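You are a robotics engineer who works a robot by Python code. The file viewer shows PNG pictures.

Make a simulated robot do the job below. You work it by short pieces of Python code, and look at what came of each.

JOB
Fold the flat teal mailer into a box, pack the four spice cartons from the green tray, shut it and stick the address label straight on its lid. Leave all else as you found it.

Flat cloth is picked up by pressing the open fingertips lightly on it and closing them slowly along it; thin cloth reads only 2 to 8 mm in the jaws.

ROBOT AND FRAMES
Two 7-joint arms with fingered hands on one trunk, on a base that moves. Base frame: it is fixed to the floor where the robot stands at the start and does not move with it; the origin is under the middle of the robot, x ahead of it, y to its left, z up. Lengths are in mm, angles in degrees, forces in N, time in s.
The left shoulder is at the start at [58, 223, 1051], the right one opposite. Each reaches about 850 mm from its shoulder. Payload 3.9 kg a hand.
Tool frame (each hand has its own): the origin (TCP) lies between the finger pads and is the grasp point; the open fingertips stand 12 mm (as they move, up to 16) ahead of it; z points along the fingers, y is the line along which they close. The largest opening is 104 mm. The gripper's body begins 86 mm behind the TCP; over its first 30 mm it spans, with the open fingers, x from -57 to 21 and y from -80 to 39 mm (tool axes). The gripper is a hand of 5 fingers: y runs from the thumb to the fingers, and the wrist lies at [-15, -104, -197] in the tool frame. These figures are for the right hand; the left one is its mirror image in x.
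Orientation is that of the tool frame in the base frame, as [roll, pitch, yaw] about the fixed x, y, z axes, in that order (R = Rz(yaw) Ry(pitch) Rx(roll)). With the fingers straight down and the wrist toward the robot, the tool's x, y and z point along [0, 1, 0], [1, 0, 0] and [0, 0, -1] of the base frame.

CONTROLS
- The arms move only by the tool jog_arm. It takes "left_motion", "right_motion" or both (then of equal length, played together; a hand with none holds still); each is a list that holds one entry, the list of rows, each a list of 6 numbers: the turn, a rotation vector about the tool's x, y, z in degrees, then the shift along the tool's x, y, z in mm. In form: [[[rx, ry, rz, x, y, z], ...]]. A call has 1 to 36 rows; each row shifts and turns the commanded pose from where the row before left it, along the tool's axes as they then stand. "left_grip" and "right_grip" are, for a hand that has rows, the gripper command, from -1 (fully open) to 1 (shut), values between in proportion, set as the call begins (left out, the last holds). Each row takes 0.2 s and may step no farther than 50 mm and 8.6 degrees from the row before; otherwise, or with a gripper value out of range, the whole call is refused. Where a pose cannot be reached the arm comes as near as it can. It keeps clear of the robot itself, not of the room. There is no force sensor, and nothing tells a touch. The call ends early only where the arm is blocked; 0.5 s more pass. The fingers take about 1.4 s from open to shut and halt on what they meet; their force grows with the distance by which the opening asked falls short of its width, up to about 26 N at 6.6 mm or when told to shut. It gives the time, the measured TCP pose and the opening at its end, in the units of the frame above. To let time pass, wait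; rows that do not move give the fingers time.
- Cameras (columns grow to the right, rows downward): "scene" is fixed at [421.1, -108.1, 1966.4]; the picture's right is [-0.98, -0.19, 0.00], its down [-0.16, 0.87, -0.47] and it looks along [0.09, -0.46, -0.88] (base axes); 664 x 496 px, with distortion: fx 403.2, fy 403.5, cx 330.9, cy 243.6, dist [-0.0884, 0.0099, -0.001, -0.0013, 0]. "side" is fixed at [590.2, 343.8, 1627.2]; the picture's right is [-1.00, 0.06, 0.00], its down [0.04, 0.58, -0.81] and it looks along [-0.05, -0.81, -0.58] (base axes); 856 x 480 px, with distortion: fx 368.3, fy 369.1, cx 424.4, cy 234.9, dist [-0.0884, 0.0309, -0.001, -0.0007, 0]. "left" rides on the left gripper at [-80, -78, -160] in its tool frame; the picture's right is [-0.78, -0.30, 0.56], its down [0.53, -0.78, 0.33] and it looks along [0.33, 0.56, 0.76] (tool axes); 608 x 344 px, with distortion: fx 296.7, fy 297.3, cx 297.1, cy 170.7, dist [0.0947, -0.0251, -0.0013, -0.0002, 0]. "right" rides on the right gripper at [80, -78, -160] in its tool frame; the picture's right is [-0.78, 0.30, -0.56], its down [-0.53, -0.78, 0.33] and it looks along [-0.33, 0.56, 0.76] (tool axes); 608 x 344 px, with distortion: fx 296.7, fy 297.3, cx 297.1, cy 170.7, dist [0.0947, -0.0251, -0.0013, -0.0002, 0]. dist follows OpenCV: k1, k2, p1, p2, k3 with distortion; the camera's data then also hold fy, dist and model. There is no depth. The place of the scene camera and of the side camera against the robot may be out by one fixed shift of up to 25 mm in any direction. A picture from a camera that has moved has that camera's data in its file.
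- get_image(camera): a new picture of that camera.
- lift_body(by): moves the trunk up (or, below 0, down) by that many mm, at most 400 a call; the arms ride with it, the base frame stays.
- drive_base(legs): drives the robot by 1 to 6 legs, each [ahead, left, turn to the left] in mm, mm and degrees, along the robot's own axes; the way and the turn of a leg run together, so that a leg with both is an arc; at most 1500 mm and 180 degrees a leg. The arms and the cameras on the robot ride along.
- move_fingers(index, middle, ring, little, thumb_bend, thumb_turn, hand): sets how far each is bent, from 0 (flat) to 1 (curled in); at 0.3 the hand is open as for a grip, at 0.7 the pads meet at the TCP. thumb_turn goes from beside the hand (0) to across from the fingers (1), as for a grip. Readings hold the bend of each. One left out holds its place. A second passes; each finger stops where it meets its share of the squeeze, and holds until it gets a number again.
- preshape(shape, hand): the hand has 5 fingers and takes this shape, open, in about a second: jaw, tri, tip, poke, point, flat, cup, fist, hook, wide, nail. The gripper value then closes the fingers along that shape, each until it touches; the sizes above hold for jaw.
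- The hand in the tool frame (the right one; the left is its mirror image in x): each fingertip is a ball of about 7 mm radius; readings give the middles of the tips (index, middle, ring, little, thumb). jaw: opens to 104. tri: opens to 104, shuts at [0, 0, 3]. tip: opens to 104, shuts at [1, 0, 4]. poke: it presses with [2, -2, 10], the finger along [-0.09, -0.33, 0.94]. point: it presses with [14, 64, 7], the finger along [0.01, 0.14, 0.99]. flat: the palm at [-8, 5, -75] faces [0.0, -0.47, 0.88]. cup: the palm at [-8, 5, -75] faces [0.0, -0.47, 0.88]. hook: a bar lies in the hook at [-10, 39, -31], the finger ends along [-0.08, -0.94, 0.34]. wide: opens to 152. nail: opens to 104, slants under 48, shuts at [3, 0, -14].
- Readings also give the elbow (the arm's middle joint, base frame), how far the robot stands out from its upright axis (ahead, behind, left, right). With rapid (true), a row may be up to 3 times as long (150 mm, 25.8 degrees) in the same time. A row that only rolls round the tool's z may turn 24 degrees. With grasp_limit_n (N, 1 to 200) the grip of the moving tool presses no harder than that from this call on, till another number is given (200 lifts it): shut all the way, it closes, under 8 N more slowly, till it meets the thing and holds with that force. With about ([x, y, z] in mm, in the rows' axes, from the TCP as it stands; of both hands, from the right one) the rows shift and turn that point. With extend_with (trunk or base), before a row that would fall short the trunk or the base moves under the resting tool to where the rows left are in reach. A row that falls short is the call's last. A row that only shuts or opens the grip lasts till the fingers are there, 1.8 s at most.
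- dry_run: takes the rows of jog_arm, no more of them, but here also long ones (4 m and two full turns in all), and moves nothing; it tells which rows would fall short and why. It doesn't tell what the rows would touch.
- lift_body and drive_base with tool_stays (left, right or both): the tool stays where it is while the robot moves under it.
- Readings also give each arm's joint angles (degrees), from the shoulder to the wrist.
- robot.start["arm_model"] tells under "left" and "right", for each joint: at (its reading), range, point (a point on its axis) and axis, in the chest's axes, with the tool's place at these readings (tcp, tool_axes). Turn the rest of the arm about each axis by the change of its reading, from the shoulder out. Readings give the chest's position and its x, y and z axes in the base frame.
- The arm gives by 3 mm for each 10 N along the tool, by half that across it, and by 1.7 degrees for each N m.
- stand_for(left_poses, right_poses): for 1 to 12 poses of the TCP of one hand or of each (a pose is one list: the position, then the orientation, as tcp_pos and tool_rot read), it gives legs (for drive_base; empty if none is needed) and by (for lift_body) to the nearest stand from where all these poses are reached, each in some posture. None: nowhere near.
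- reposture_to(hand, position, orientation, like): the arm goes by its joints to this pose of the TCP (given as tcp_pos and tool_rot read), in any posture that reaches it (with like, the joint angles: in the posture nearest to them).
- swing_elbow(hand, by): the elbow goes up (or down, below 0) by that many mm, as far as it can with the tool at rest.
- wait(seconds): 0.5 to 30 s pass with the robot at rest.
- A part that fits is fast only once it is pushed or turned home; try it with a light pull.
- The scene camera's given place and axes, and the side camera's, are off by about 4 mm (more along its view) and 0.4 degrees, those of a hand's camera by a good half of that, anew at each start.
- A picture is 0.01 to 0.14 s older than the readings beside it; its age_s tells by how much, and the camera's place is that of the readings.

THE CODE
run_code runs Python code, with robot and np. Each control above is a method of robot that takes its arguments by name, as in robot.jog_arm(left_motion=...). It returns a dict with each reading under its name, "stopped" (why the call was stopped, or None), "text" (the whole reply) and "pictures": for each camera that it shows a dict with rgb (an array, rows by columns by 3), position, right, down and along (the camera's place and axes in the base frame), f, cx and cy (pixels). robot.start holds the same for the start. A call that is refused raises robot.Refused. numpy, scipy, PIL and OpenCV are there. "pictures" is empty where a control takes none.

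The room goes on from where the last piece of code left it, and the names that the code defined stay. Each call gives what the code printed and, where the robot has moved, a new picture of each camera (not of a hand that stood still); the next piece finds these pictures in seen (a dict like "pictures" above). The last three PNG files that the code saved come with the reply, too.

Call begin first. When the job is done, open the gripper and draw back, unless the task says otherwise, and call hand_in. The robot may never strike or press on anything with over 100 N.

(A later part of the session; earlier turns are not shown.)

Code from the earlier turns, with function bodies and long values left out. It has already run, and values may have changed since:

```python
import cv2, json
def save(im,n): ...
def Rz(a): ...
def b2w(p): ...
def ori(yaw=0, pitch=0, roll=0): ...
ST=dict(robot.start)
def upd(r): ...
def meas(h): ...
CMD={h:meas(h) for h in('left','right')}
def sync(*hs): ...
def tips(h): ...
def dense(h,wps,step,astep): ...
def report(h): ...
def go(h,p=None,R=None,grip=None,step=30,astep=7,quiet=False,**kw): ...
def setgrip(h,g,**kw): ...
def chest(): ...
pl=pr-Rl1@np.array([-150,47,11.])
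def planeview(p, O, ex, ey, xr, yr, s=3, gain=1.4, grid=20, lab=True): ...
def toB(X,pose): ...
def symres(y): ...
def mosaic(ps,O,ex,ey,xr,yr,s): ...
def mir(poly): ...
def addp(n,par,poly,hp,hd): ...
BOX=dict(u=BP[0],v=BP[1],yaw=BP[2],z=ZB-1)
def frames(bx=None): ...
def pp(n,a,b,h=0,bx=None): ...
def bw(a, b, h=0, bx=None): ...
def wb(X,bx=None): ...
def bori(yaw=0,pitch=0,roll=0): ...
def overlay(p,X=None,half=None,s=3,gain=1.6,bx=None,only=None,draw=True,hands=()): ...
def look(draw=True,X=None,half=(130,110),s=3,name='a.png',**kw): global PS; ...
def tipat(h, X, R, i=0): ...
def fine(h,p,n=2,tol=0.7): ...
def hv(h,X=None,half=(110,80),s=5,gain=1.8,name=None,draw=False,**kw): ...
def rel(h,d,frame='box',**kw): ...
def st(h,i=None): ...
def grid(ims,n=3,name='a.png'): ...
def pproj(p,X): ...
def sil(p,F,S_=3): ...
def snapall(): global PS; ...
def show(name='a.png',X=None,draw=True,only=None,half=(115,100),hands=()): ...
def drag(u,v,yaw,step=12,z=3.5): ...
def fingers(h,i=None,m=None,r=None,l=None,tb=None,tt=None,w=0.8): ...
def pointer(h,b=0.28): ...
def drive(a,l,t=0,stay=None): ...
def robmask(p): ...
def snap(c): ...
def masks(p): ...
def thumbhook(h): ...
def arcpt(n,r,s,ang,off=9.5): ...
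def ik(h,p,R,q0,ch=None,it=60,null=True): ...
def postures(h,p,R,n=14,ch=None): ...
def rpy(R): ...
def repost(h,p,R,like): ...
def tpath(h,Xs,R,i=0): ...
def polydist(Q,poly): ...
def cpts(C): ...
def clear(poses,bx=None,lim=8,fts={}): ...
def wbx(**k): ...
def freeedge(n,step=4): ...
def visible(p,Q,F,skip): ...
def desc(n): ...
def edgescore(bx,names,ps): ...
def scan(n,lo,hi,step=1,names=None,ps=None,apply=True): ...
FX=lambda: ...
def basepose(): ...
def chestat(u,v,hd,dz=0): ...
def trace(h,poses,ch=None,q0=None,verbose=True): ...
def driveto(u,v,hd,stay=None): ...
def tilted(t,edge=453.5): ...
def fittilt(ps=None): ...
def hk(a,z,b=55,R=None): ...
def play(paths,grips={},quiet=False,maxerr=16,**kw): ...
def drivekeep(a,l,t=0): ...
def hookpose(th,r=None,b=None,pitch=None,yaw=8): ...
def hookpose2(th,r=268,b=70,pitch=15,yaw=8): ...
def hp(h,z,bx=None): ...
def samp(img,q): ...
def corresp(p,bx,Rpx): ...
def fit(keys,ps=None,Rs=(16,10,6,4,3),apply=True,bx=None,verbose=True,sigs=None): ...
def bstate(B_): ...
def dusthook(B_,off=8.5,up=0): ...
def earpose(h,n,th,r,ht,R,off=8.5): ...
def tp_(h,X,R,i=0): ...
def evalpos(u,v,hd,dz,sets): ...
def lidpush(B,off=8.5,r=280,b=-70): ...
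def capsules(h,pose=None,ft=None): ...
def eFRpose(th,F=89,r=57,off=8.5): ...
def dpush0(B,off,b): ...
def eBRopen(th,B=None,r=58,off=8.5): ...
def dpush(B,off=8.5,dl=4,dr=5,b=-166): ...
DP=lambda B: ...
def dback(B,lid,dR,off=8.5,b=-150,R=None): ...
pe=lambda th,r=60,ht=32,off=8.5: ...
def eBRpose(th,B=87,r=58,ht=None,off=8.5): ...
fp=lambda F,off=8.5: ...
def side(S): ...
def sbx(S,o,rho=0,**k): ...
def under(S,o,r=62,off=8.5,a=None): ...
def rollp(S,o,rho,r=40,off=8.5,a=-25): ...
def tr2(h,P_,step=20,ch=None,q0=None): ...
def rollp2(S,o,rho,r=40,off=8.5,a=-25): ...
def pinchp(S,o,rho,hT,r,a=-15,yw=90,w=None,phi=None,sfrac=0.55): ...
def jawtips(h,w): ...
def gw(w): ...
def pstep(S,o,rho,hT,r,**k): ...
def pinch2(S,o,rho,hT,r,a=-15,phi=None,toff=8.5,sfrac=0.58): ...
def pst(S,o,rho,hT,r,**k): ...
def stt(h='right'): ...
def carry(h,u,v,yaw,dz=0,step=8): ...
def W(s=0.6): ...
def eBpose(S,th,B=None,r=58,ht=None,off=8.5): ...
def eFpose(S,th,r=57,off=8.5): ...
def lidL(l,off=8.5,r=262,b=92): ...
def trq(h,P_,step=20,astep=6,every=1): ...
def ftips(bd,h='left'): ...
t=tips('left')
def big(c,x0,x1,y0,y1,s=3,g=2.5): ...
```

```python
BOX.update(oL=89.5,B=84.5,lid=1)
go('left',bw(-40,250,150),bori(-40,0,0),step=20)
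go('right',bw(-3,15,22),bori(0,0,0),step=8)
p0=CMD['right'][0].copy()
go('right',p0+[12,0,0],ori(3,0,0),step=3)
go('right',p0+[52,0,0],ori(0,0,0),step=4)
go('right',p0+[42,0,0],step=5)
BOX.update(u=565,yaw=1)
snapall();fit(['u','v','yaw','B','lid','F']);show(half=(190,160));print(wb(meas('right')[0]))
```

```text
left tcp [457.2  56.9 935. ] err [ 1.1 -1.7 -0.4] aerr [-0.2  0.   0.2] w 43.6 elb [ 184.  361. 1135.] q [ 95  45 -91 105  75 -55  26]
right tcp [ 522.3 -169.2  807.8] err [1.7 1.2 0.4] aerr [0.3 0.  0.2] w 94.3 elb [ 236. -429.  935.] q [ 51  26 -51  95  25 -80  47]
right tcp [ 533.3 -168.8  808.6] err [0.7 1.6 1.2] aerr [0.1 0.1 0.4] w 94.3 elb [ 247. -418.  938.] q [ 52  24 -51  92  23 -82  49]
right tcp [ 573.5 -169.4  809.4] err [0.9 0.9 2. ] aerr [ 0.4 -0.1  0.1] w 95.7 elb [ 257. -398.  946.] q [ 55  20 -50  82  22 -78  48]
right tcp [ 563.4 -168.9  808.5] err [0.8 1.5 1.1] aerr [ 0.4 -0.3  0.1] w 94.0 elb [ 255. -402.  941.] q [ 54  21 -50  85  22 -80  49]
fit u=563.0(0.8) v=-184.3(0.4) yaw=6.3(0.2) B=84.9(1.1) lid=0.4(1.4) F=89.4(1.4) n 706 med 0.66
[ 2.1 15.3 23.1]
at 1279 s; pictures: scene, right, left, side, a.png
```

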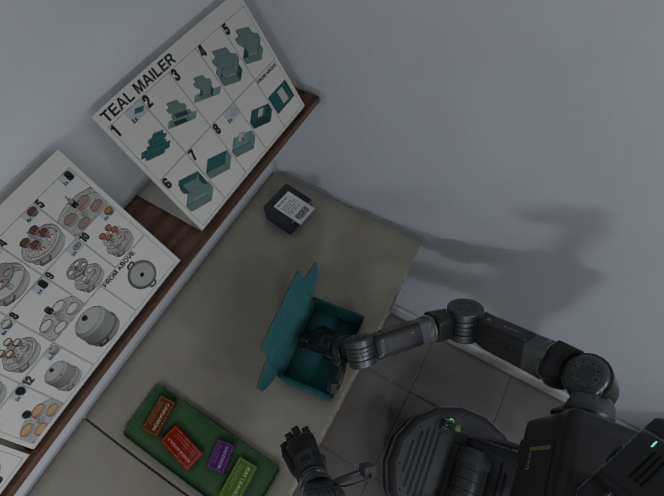

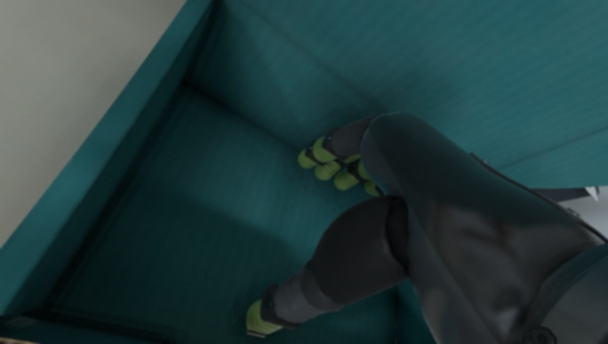

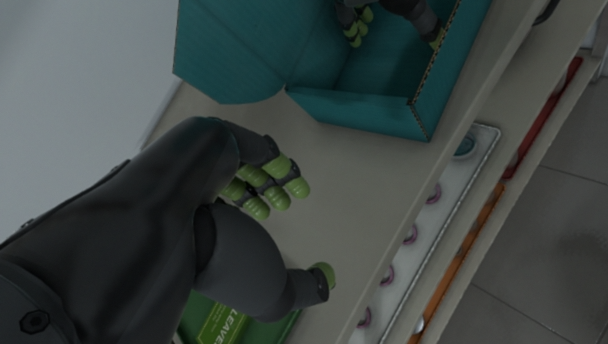

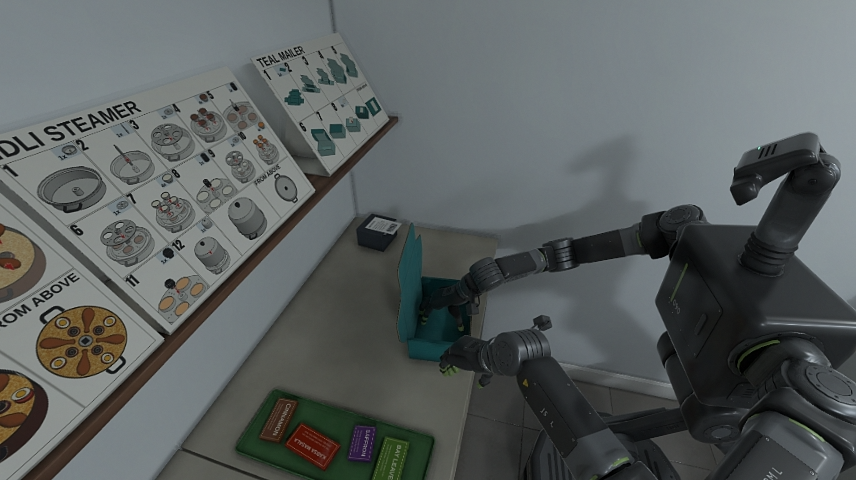

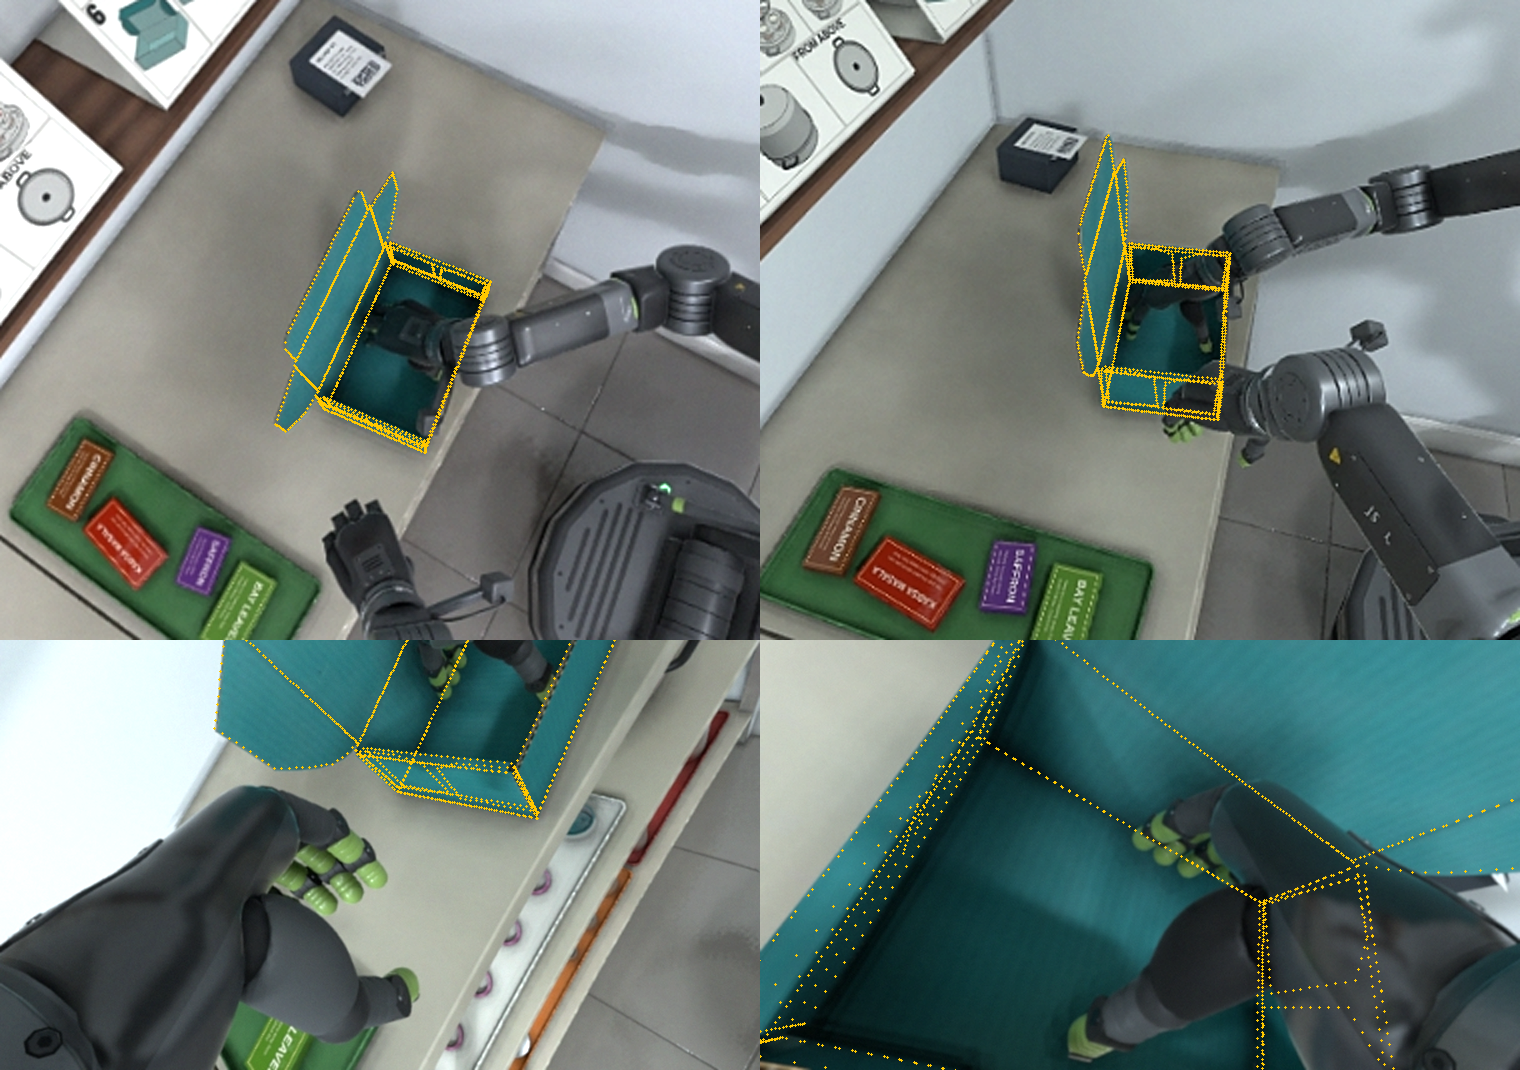

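```python
go('right',bw(0,72,22),bori(0,0,0),step=10)
p0=CMD['right'][0].copy()
go('right',p0+[24,0,0],ori(2,0,0),step=3)
go('right',p0+[12,0,0],step=5)
BOX.update(u=570,yaw=2)
snapall();fit(['u','v','yaw','B','lid','F'])
setgrip('right',gw(50))
go('right',bw(-12,0,40),bori(0,0,0),step=12);go('right',bw(-25,-10,130),step=20)
P_=[(np.array([450,-330,960.]),ori(10,5,0))];print(tr2('right',P_))
play({'right':dense('right',P_,25,6)})
snapall();fit(['u','v','yaw','B','lid','F']);show(half=(190,160))
```

```text
right tcp [ 556.3 -112.   808.1] err [1.2 0.7 0.7] aerr [-0.   0.1 -0.1] w 94.0 elb [ 264. -368.  942.] q [ 56  15 -52  81  22 -79  46]
right tcp [ 580.  -111.3  808.3] err [0.9 1.4 0.9] aerr [-0.   0.1 -0.2] w 93.9 elb [ 274. -347.  948.] q [ 58  12 -52  74  20 -78  48]
right tcp [ 566.6 -111.7  809. ] err [-0.5  1.1  1.6] aerr [-0.1 -0.  -0.2] w 93.9 elb [ 269. -359.  949.] q [ 57  13 -53  78  20 -80  50]
fit u=574.4(0.6) v=-182.6(0.4) yaw=3.3(0.2) B=85.2(1.0) lid=-0.0(1.4) F=88.5(1.5) n 772 med 0.69
right tcp [ 562.9 -182.8  828.1] err [0.4 0.5 2.7] aerr [ 0.2 -0.1 -0. ] w 49.7 elb [ 254. -416.  948.] q [ 55  24 -49  87  26 -80  44]
right tcp [ 551.6 -195.4  915.4] err [ 1.6 -1.4  0. ] aerr [0.1 0.  0. ] w 49.7 elb [ 269. -428.  984.] q [ 62  26 -45  94  32 -92  43]
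end [ 80.  70. -70. 123.  58. -70.  51.] minm 20 maxdq 24 err 0 elbv -607..-483
right tcp [ 451.  -327.6  961.1] err [1.  2.4 1.1] aerr [ 0.2  0.2 -0.1] w 49.7 elb [ 167. -571.  999.] q [ 48  55 -28 123  50 -88  38]
fit u=574.4(0.5) v=-183.2(0.4) yaw=3.3(0.2) B=85.4(0.9) lid=-0.3(1.2) F=88.4(0.6) n 1134 med 0.77
at 1291 s; pictures: scene, right, side, a.png
```

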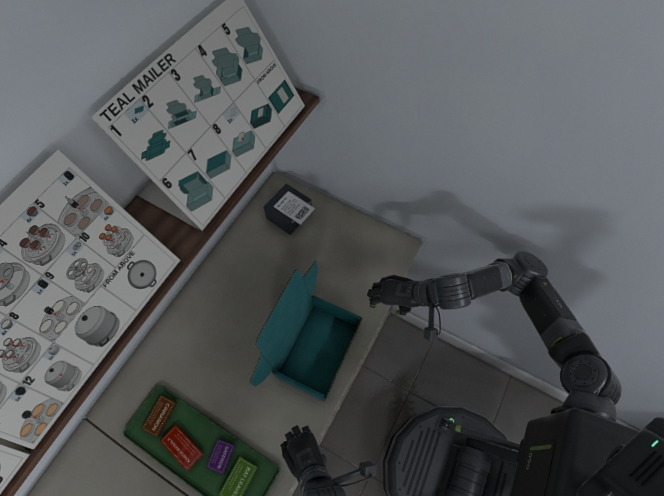

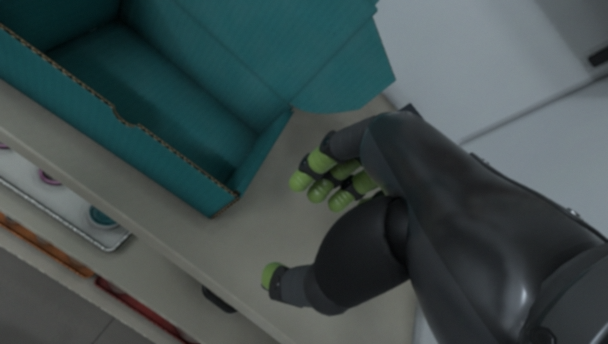

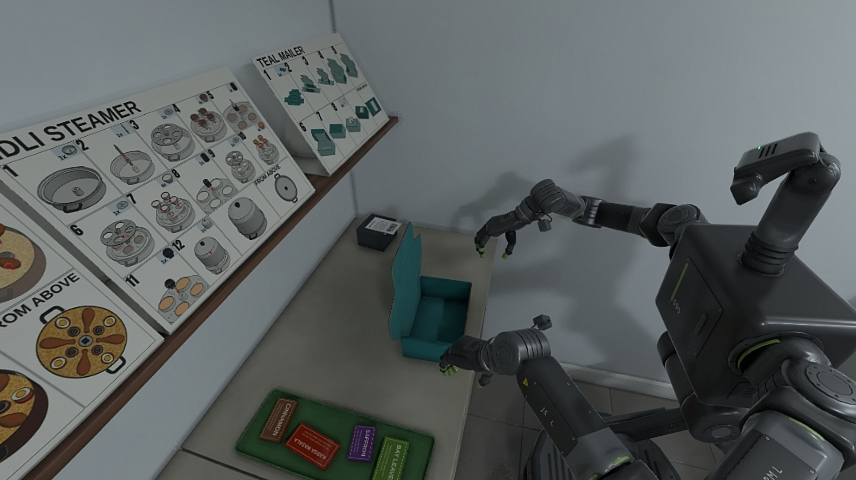

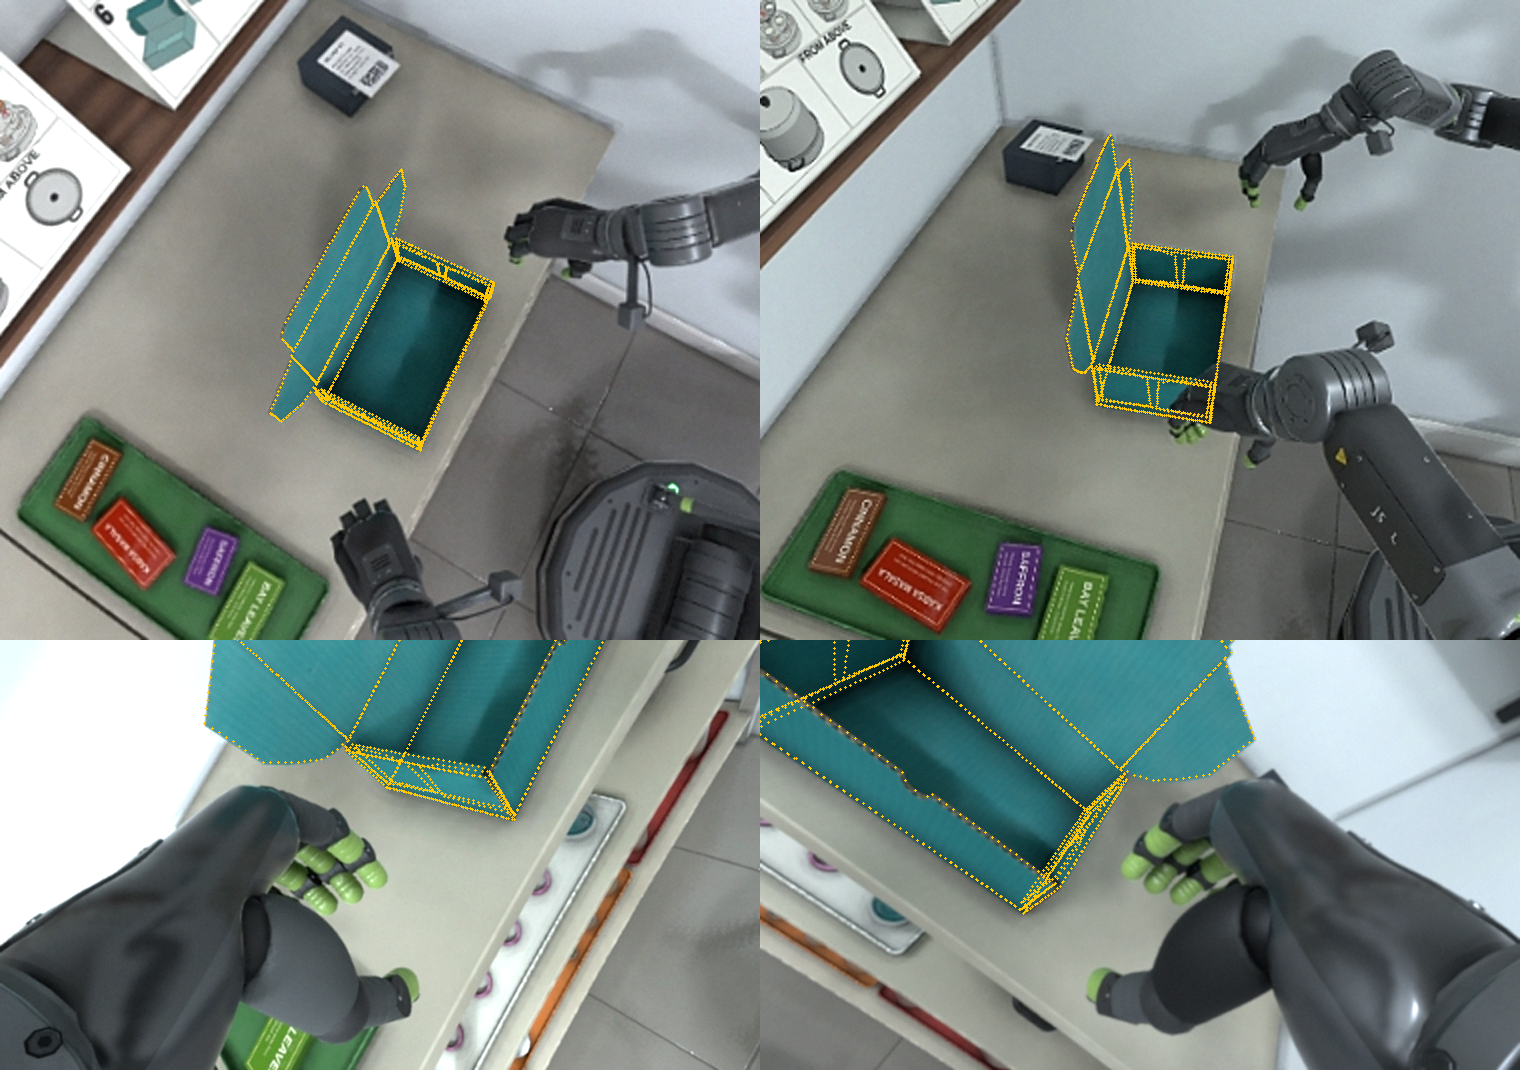

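```python
sets={'bay':('left',[(np.array([590,220,900.]),ori(0,0,0)),(np.array([590,220,800.]),ori(0,0,0))]),
'red':('left',[(np.array([770,230,900.]),ori(-55,0,0)),(np.array([770,230,800.]),ori(-55,0,0))]),
'cin':('left',[(np.array([876,195,900.]),ori(0,0,0)),(np.array([876,195,800.]),ori(0,0,0))]),
'pl1':('left',[(bw(0,-38,130),bori(-90,0,0)),(bw(0,-38,15),bori(-90,0,0))]),
'pl2':('left',[(bw(0,42,130),bori(-90,0,0)),(bw(0,42,15),bori(-90,0,0))])}
for u in (40,90):
  for v in (-100,-40,20):
    for hd in (-15,0):
        evalpos(u,v,hd,0,sets)
```

```text
(40, -100, -15, 0)  bay:e0 m30 ev414| red:e17 m0 ev219| cin:e46 m0 ev143| pl1:e0 m45 ev146| pl2:e0 m46 ev218|
(40, -100, 0, 0)  bay:e0 m42 ev401| red:e67 m18 ev243| cin:e122 m19 ev195| pl1:e0 m22 ev115| pl2:e0 m35 ev188|
(40, -40, -15, 0)  bay:e0 m27 ev456| red:e0 m15 ev304| cin:e36 m0 ev173| pl1:e0 m35 ev149| pl2:e0 m47 ev226|
(40, -40, 0, 0)  bay:e0 m39 ev441| red:e52 m19 ev279| cin:e115 m19 ev230| pl1:e0 m10 ev113| pl2:e0 m26 ev197|
(40, 20, -15, 0)  bay:e0 m25 ev488| red:e0 m30 ev355| cin:e37 m19 ev253| pl1:e0 m24 ev147| pl2:e0 m39 ev230|
(40, 20, 0, 0)  bay:e0 m38 ev473| red:e44 m17 ev306| cin:e113 m19 ev264| pl1:e90 m0 ev97| pl2:e0 m16 ev199|
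(90, -100, -15, 0)  bay:e0 m20 ev423| red:e0 m38 ev315| cin:e0 m30 ev242| pl1:e0 m49 ev166| pl2:e0 m41 ev239|
(90, -100, 0, 0)  bay:e0 m30 ev420| red:e19 m8 ev241| cin:e55 m19 ev199| pl1:e0 m28 ev146| pl2:e0 m41 ev217|
(90, -40, -15, 0)  bay:e0 m16 ev471| red:e0 m42 ev368| cin:e0 m35 ev283| pl1:e0 m39 ev169| pl2:e0 m47 ev246|
(90, -40, 0, 0)  bay:e0 m27 ev461| red:e0 m9 ev307| cin:e48 m19 ev230| pl1:e0 m18 ev148| pl2:e0 m32 ev226|
(90, 20, -15, 0)  bay:e0 m15 ev504| red:e0 m45 ev413| cin:e0 m36 ev315| pl1:e0 m29 ev169| pl2:e0 m43 ev249|
(90, 20, 0, 0)  bay:e0 m27 ev493| red:e0 m26 ev357| cin:e47 m19 ev262| pl1:e0 m6 ev144| pl2:e0 m22 ev230|
at 1291 s; pictures: none, as the robot has not moved
```

```python
print({k:v for k,v in ST.items() if 'stand' in k or 'out' in k or 'chest' in k})
P_=[(np.array([600,270,950.]),ori(-10,10,0))];print(tr2('left',P_))
play({'left':dense('left',P_,25,6)})
VW=[snap('left')]
u0,v0,h0=basepose();d=Rz(-(h0-10))@np.array([70-u0,-40-v0,0]);print(d)
r=upd(robot.drive_base(legs=[[float(d[0]),float(d[1]),-20.]],tool_stays='left'));sync();print(r['stopped'],basepose());report('left');report('right')
```

```text
{'stands out': [592.0, 394.0, 506.0, 568.0], 'chest position': [-88.8, -79.2, 1135.4], 'chest axes': [[0.9704, -0.2295, -0.0748], [0.2302, 0.9731, 0.0005], [0.0727, -0.0177, 0.9972]], "left joints allow a turn about the tool's z of": [170.0, -160.0], "right joints allow a turn about the tool's z of": [120.0, -210.0], 'right hand out of reach, approached as far as the arm can': 'row 1 (row 1: joint 4 at its end (1 is at the shoulder); short by 4.0 mm and 0.0 degrees)'}
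end [ 75.  45. -57.  70.  67. -56.   5.] minm 40 maxdq 13 err 0 elbv 362..374
left tcp [600.  267.  949.8] err [-0.  -3.  -0.2] aerr [-0.1  0.   0.1] w 43.6 elb [ 170.  373. 1125.] q [ 92  48 -87  70  81 -44  10]
[117.5  70.2   0. ]
None (np.float64(71.24875311012464), np.float64(-47.54087904375037), -15.0)
left tcp [600.8 265.9 950.4] err [0. 0. 0.] aerr [0. 0. 0.] w 43.6 elb [ 223.  489. 1133.] q [ 88  97 -85 123  61 -50  41]
right tcp [ 463.3 -427.5  962.9] err [0. 0. 0.] aerr [0. 0. 0.] w 49.7 elb [ 119. -558. 1002.] q [ 48  55 -28 123  50 -89  39]
at 1297 s; pictures: scene, right, left, side
```

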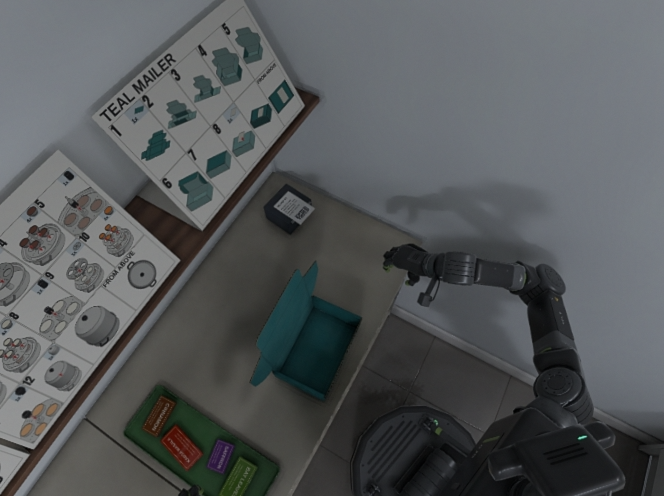

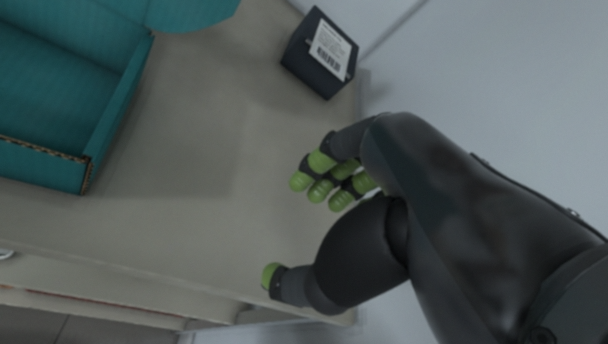

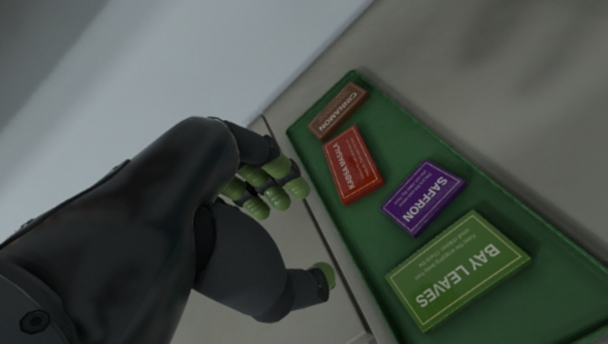

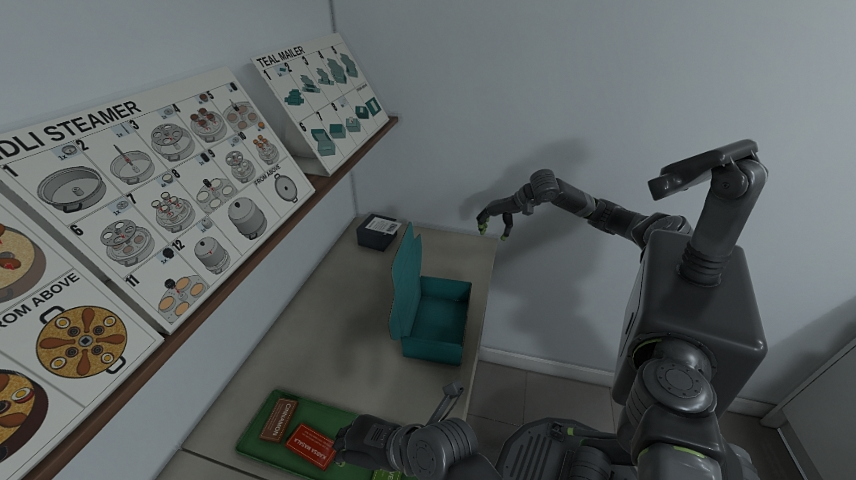

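```python
VW.append(snap('left'))
for po in [(np.array([730,290,930.]),ori(-10,5,0)),(np.array([830,270,920.]),ori(-10,8,0))]:
    print(tr2('left',[po]));go('left',*po,step=25);W(0.5);VW.append(snap('left'))
FX=[PS['scene'],PS['side']]   # earlier, unobstructed
ims=[planeview(p,[0,0,803],[1,0,0],[0,1,0],(520,940),(130,310),s=1.8,gain=g,grid=20) for p,g in zip(VW[1:]+FX,(2,2,2,2.2,2))]
save(np.vstack([np.hstack(ims[:2]),np.hstack([ims[2],ims[3]]),np.hstack([ims[4],ims[4]*0])]),'a.png')
```

```text
end [ 63.  74. -53.  89.  68. -57.  20.] minm 25 maxdq 13 err 0 elbv 442..485
left tcp [731.6 288.5 929.9] err [ 1.6 -1.5 -0.1] aerr [-0.1  0.  -0.4] w 43.6 elb [ 336.  443. 1115.] q [ 86  76 -82  88  74 -50  21]
end [ 71.  56. -54.  62.  65. -54.   7.] minm 58 maxdq 12 err 0 elbv 372..436
left tcp [832.5 268.6 918.2] err [ 2.5 -1.4 -1.8] aerr [ 0.   0.1 -0. ] w 43.6 elb [ 410.  375. 1107.] q [ 88  59 -83  61  79 -45  10]
at 1302 s; pictures: scene, left, side, a.png
```

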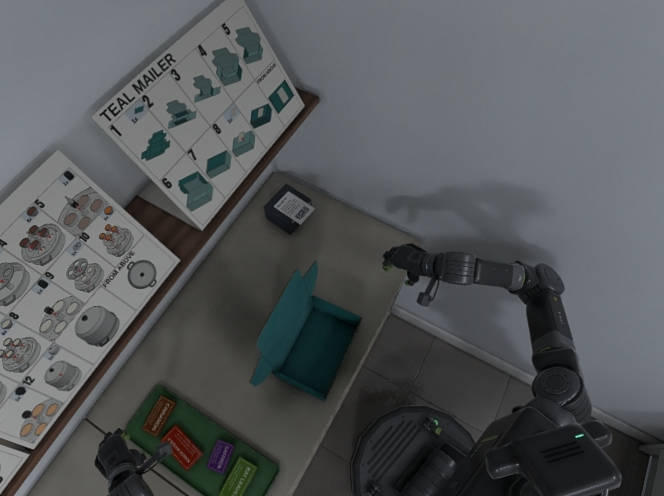

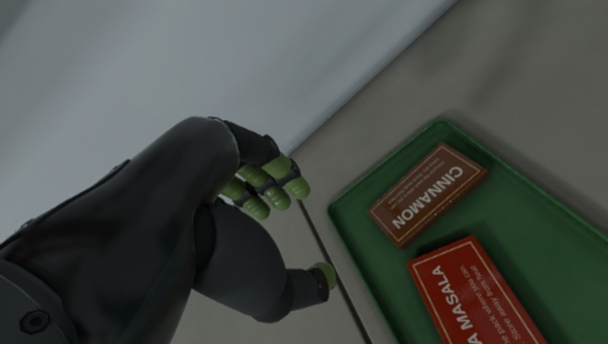

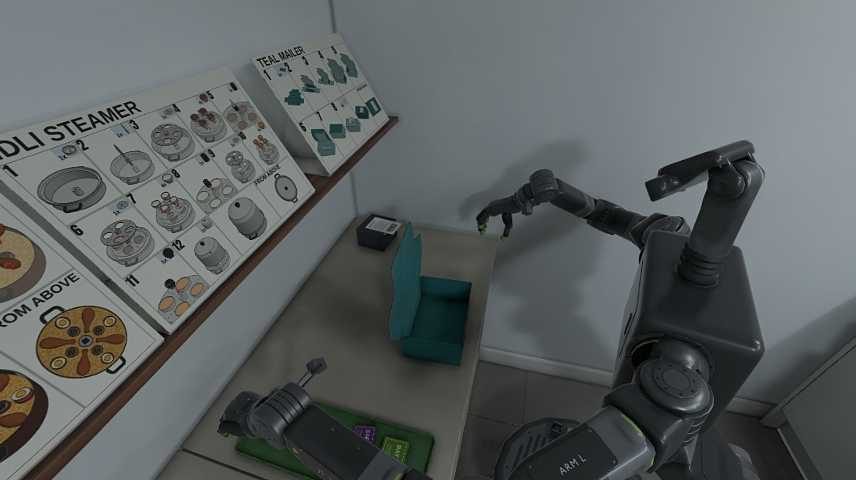

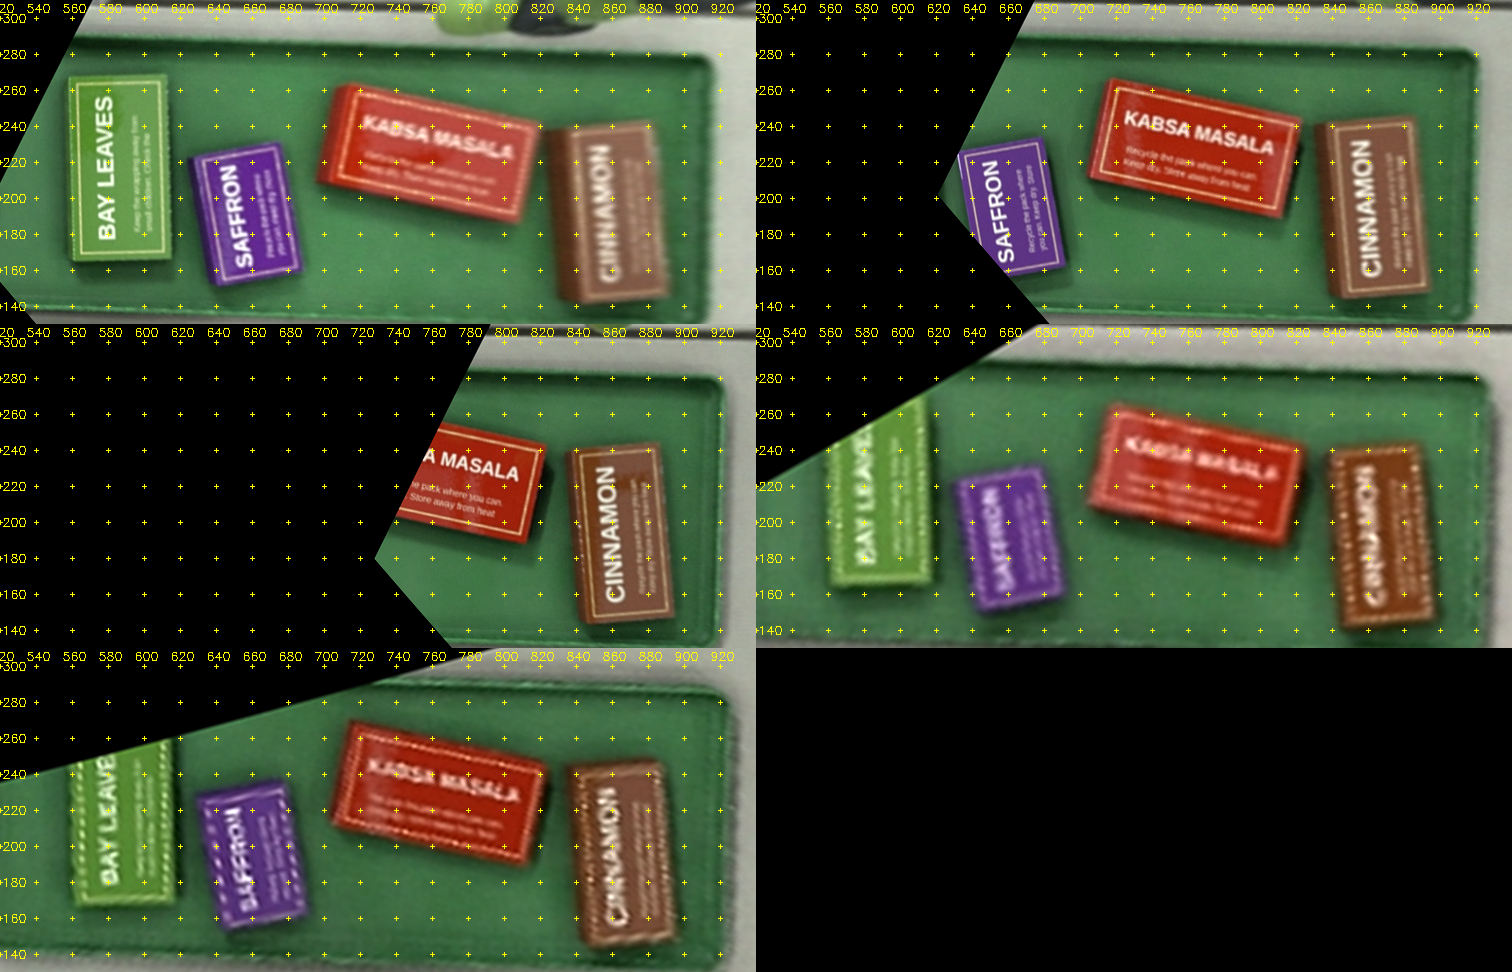

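```python
CT={'bay':[586.5,217,91,103,55,802,784],'saf':[661,193,99,73,49,802,784],'red':[764.5,228,-12,108,56,802,784],'cin':[866.5,194,95,97,49,802,784]}
def cub(c):
    u,v,a,L,Wd,zt,zb=c;R=Rz(a);return np.array([R@[sx*L/2,sy*Wd/2,0]+[u,v,z] for z in(zt,zb) for sx,sy in((1,1),(-1,1),(-1,-1),(1,-1))])
ED=[(0,1),(1,2),(2,3),(3,0),(4,5),(5,6),(6,7),(7,4),(0,4),(1,5),(2,6),(3,7)]
def drawc(p,cs,s=5,g=2.2,pad=12):
    U=np.vstack([pproj(p,cub(c))[0] for c in cs]);x0,y0=np.maximum(U.min(0)-pad,0).astype(int);x1,y1=(U.max(0)+pad).astype(int)
    im=np.clip(cv2.resize(p['rgb'][y0:y1,x0:x1],None,fx=s,fy=s,interpolation=cv2.INTER_CUBIC).astype(float)*g,0,255).astype(np.uint8)
    for c in cs:
        Q=cub(c)
        for i,j in ED:
            uv=pproj(p,np.linspace(Q[i],Q[j],14))[0]
            for x,y in uv: cv2.circle(im,(int((x-x0+.5)*s),int((y-y0+.5)*s)),1,(255,255,0),-1)
    return im
def hs(ims):
    H=max(i.shape[0] for i in ims);return np.hstack([np.pad(i,((0,H-i.shape[0]),(0,0),(0,0))) for i in ims])
save(hs([drawc(VW[1],CT.values(),3.5),drawc(VW[2],[CT['red'],CT['cin']],4)]),'a.png')
for p in VW: print(b2w(p['position']).round(0))
```

```text
[ 485.  208. 1095.]
[ 484.  205. 1094.]
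[ 628.  227. 1083.]
[ 722.  206. 1067.]
at 1302 s; pictures: a.png
```

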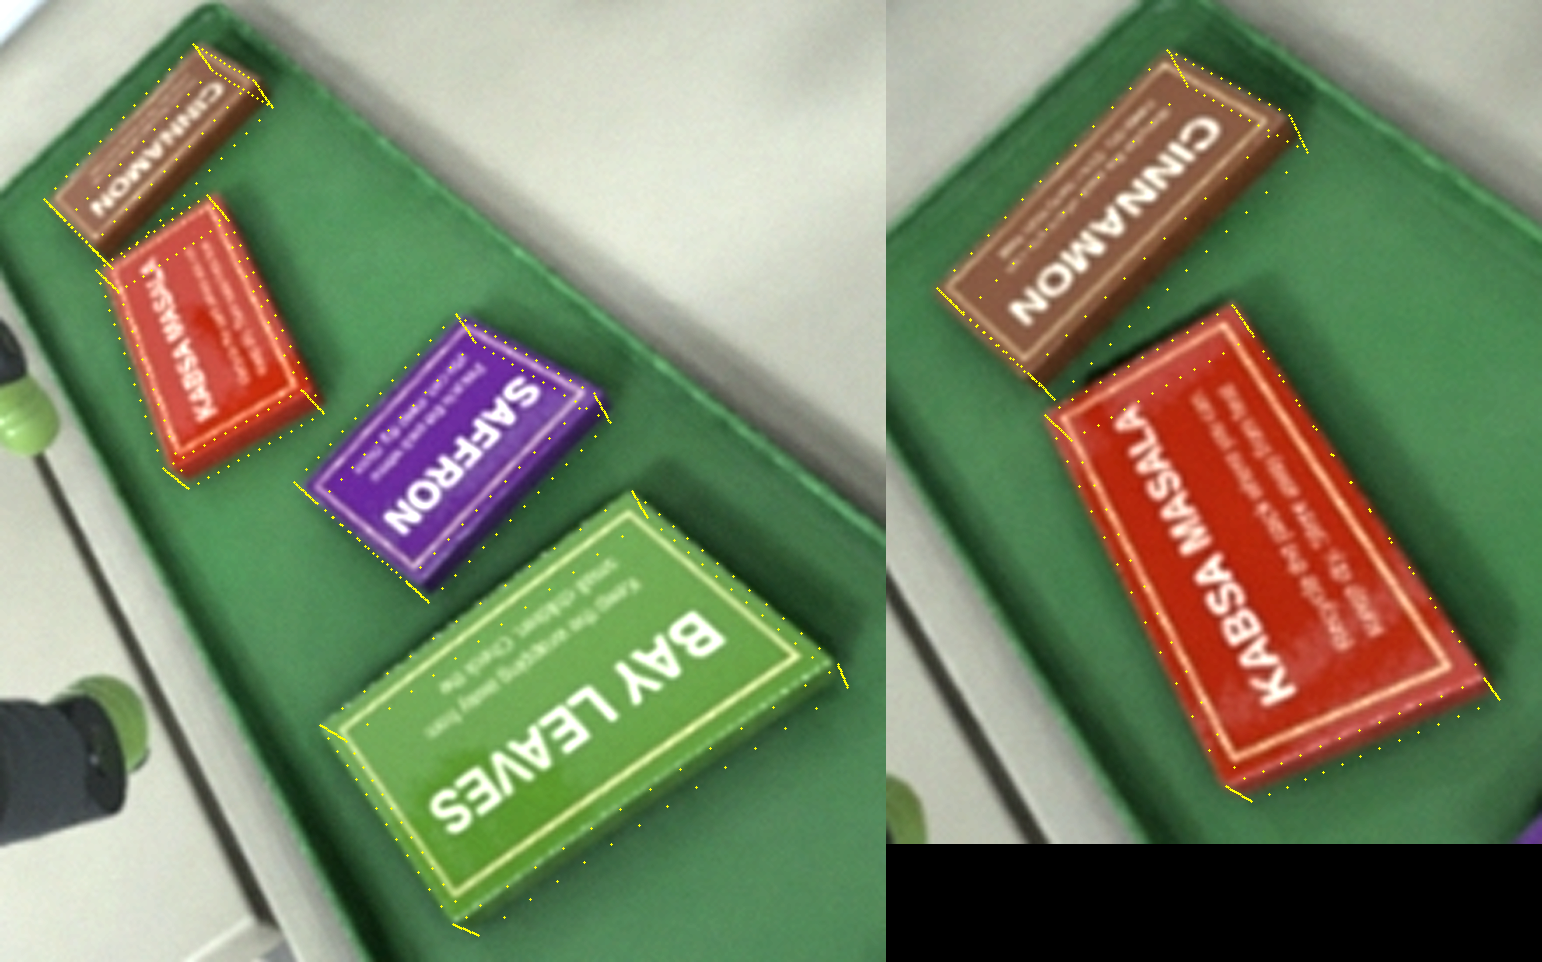

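```python
ims=[planeview(p,[0,0,797],[1,0,0],[0,1,0],(540,935),(125,300),s=1.9,gain=g,grid=20) for p,g in zip(VW[1:]+FX[:1],(2,2,2,2.2))]
CT={'bay':[588.5,217.3,91,105,56,797,785],'saf':[663.5,193,99,74.5,49.5,797,785],'red':[768,228,-12,110,57,797,785],'cin':[870,194,95,98,50,797,785]}
for im in ims:
    for c in CT.values():
        Q=cub(c)[:4];cv2.polylines(im,[np.round(np.c_[(Q[:,0]-540)*1.9,(300-Q[:,1])*1.9]).astype(np.int32)],True,(0,255,255),1)
save(np.vstack([np.hstack(ims[:2]),np.hstack(ims[2:])]),'a.png')
```

```text
at 1302 s; pictures: a.png
```

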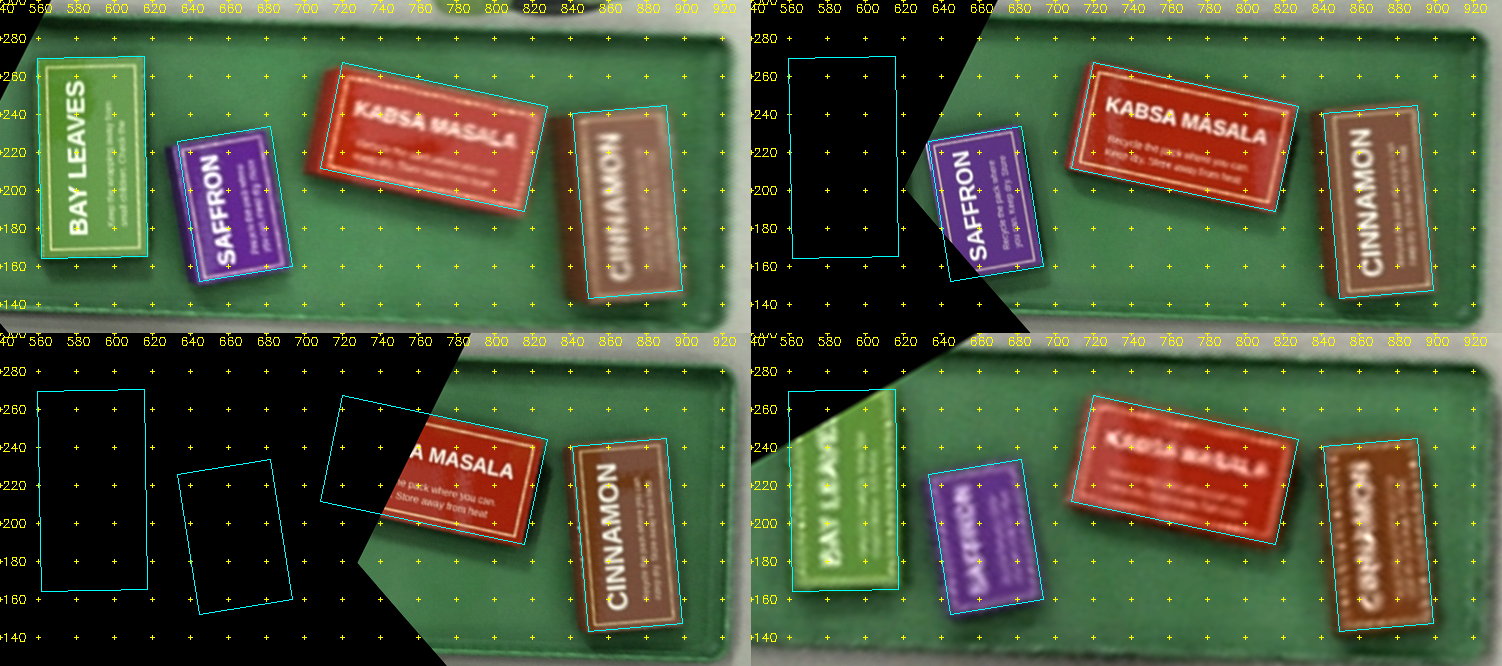

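```python
def goc(h,p,R=None,step=20,astep=6,tol=1.0,ax=(0,1)):
    p=np.array(p,float);go(h,p,R,step=step,astep=astep,quiet=True)
    e=meas(h)[0]-p;m=np.zeros(3);m[list(ax)]=1;e=e*m
    if np.abs(e).max()>tol: go(h,p-0.8*e,step=5,quiet=True)
    return (CMD[h][0]-p)
def ppose(n,yaw,z,dx=-2,dy=0):
    c=CT[n];R=ori(yaw,0,0);return np.array([c[0],c[1],z])+R@[dx,dy,0],R
def touchdown(h,z0,zmin,thr=2.5,st=1.5):
    p=CMD[h][0].copy();p[2]=z0;go(h,p,step=6,quiet=True);b=meas(h)[0][2]-z0;L=[round(b,1)]
    while p[2]>zmin:
        p[2]-=st;go(h,p,step=6,quiet=True);e=meas(h)[0][2]-p[2];L.append(round(e,1))
        if e-max(min(b,1.5),0)>thr: break
    print('touch',L,'cmd',p[2].round(1),'meas',meas(h)[0].round(1));return meas(h)[0][2]
upd(robot.preshape(shape='jaw',hand='left'));setgrip('left',gw(68),grasp_limit_n=12)
p,R=ppose('red',-102,870,dy=1)
print(tr2('left',[(p,R),(p-[0,0,72],R)]))
go('left',p,R,step=25,astep=6);goc('left',p-[0,0,55],R)
report('left');print(tips('left').round(0))
pl=snap('left');save(drawc(pl,[CT['red']],3,2,60),'a.png')
```

```text
end [  82.   29.  -40.    2.   77.  -96. -117.] minm 0 maxdq 16 err 37 elbv 235..379
!! None  ['left hand out of reach, approached as far as the arm can: row 12 (row 12: joint 4 at its end (1 is at the shoulder); short by 5.0 mm and 6.0 degrees)']
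left tcp [784.  240.9 885.1] err [18.2 13.5 15.1] aerr [-2.4 -1.6 28.7] w 67.9 elb [ 475.  248. 1106.] q [ 89  33 -76   2 118 -85 -93]
Traceback (most recent call last):
  File "code202", line 17, in <module>
    go('left',p,R,step=25,astep=6);goc('left',p-[0,0,55],R)
    ~~^^^^^^^^^^^^^^^^^^^^^^^^^^^^
  File "code5", line 66, in go
    return play({h:dense(h,[(CMD[h][0] if p is None else p,R)],step,astep)},{h:grip},quiet,**kw)
  File "code58", line 4, in play
    r=_play1(paths,grips,quiet,**kw)
  File "code57", line 19, in play
    sync(*paths.keys()); raise RuntimeError('move ended early')
                         ^^^^^^^^^^^^^^^^^^^^^^^^^^^^^^^^^^^^^^
RuntimeError: move ended early
at 1308 s; pictures: scene, left, side
```

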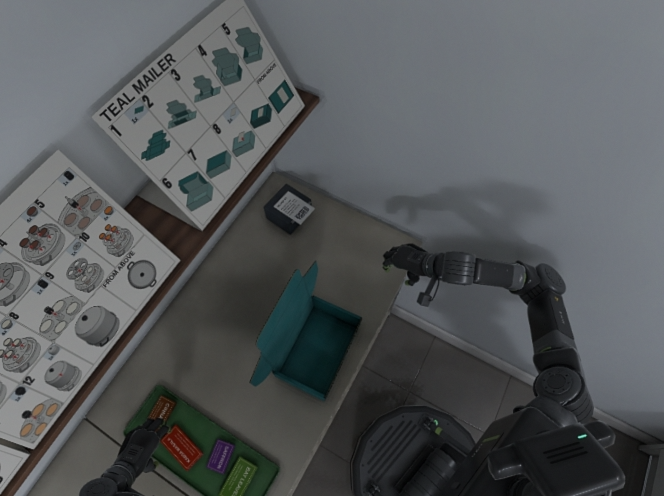

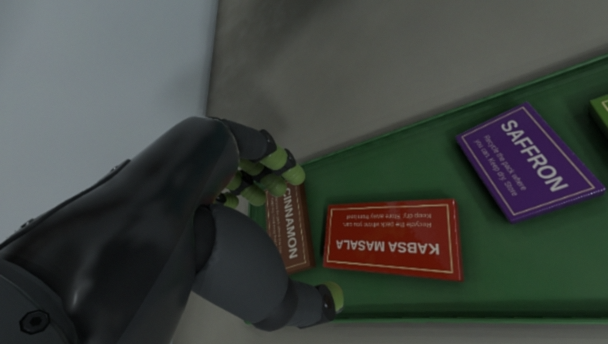

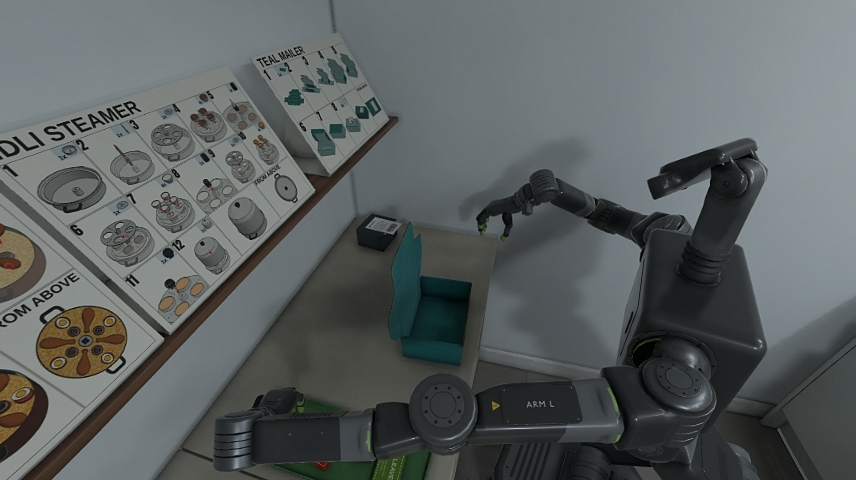

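```python
def pk(n,yaw): 
    p,R=ppose(n,yaw,880);return ('left',[(p,R),(p-[0,0,83],R)])
sets={'bay':pk('bay',1),'saf':pk('saf',9),'red':pk('red',-102),'cin':pk('cin',5),
'pl1':('left',[(bw(0,-38,130),bori(-90,0,0)),(bw(0,-38,10),bori(-90,0,0))]),
'pl2':('left',[(bw(0,42,130),bori(-90,0,0)),(bw(0,42,10),bori(-90,0,0))])}
print(basepose(),b2w(chest()[0]))
for u,v,hd in [(71,-47,-15),(90,-30,-15),(90,0,-20),(90,0,-28),(90,30,-28)]:
    for dz in (0,-80,-150): evalpos(u,v,hd,dz,sets)
```

```text
(np.float64(71.1538655089602), np.float64(-47.57244394744508), -15.0) [  64.2  -40.  1132.8]
(71, -47, -15, 0)  bay:e0 m20 ev465| saf:e0 m35 ev421| red:e43 m13 ev273| cin:e0 m27 ev260| pl1:e0 m38 ev163| pl2:e0 m48 ev240|
(71, -47, -15, -80)  bay:e0 m15 ev467| saf:e0 m29 ev427| red:e11 m0 ev235| cin:e0 m45 ev293| pl1:e0 m42 ev171| pl2:e0 m44 ev248|
(71, -47, -15, -150)  bay:e0 m11 ev469| saf:e0 m25 ev432| red:e0 m1 ev291| cin:e0 m39 ev315| pl1:e0 m40 ev174| pl2:e0 m39 ev251|
(90, -30, -15, 0)  bay:e0 m15 ev480| saf:e0 m30 ev437| red:e20 m0 ev246| cin:e0 m41 ev297| pl1:e0 m36 ev169| pl2:e0 m49 ev247|
(90, -30, -15, -80)  bay:e0 m10 ev483| saf:e0 m25 ev443| red:e0 m11 ev314| cin:e0 m44 ev325| pl1:e0 m40 ev176| pl2:e0 m44 ev255|
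(90, -30, -15, -150)  bay:e0 m6 ev485| saf:e0 m20 ev447| red:e0 m8 ev344| cin:e0 m37 ev342| pl1:e0 m39 ev177| pl2:e0 m38 ev256|
(90, 0, -20, 0)  bay:e0 m11 ev497| saf:e0 m26 ev453| red:e0 m10 ev326| cin:e0 m49 ev330| pl1:e0 m38 ev174| pl2:e0 m48 ev253|
(90, 0, -20, -80)  bay:e0 m6 ev499| saf:e0 m21 ev457| red:e0 m16 ev361| cin:e0 m42 ev351| pl1:e0 m42 ev180| pl2:e0 m43 ev259|
(90, 0, -20, -150)  bay:e0 m2 ev499| saf:e0 m17 ev460| red:e0 m11 ev380| cin:e0 m35 ev366| pl1:e0 m41 ev179| pl2:e0 m37 ev259|
(90, 0, -28, 0)  bay:e0 m6 ev482| saf:e0 m20 ev455| red:e0 m21 ev358| cin:e0 m49 ev351| pl1:e0 m49 ev180| pl2:e0 m40 ev259|
(90, 0, -28, -80)  bay:e0 m1 ev482| saf:e0 m15 ev457| red:e0 m17 ev376| cin:e0 m41 ev364| pl1:e0 m46 ev183| pl2:e0 m35 ev263|
(90, 0, -28, -150)  bay:e8 m0 ev479| saf:e0 m12 ev456| red:e0 m11 ev387| cin:e0 m33 ev372| pl1:e0 m41 ev180| pl2:e0 m29 ev260|
(90, 30, -28, 0)  bay:e0 m5 ev505| saf:e0 m21 ev467| red:e0 m23 ev381| cin:e0 m48 ev364| pl1:e0 m44 ev179| pl2:e0 m44 ev260|
(90, 30, -28, -80)  bay:e0 m1 ev498| saf:e0 m16 ev468| red:e0 m19 ev399| cin:e0 m40 ev379| pl1:e0 m46 ev183| pl2:e0 m39 ev264|
(90, 30, -28, -150)  bay:e17 m0 ev497| saf:e0 m12 ev470| red:e0 m14 ev410| cin:e0 m33 ev387| pl1:e0 m41 ev180| pl2:e0 m33 ev260|
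at 1308 s; pictures: none, as the robot has not moved
```

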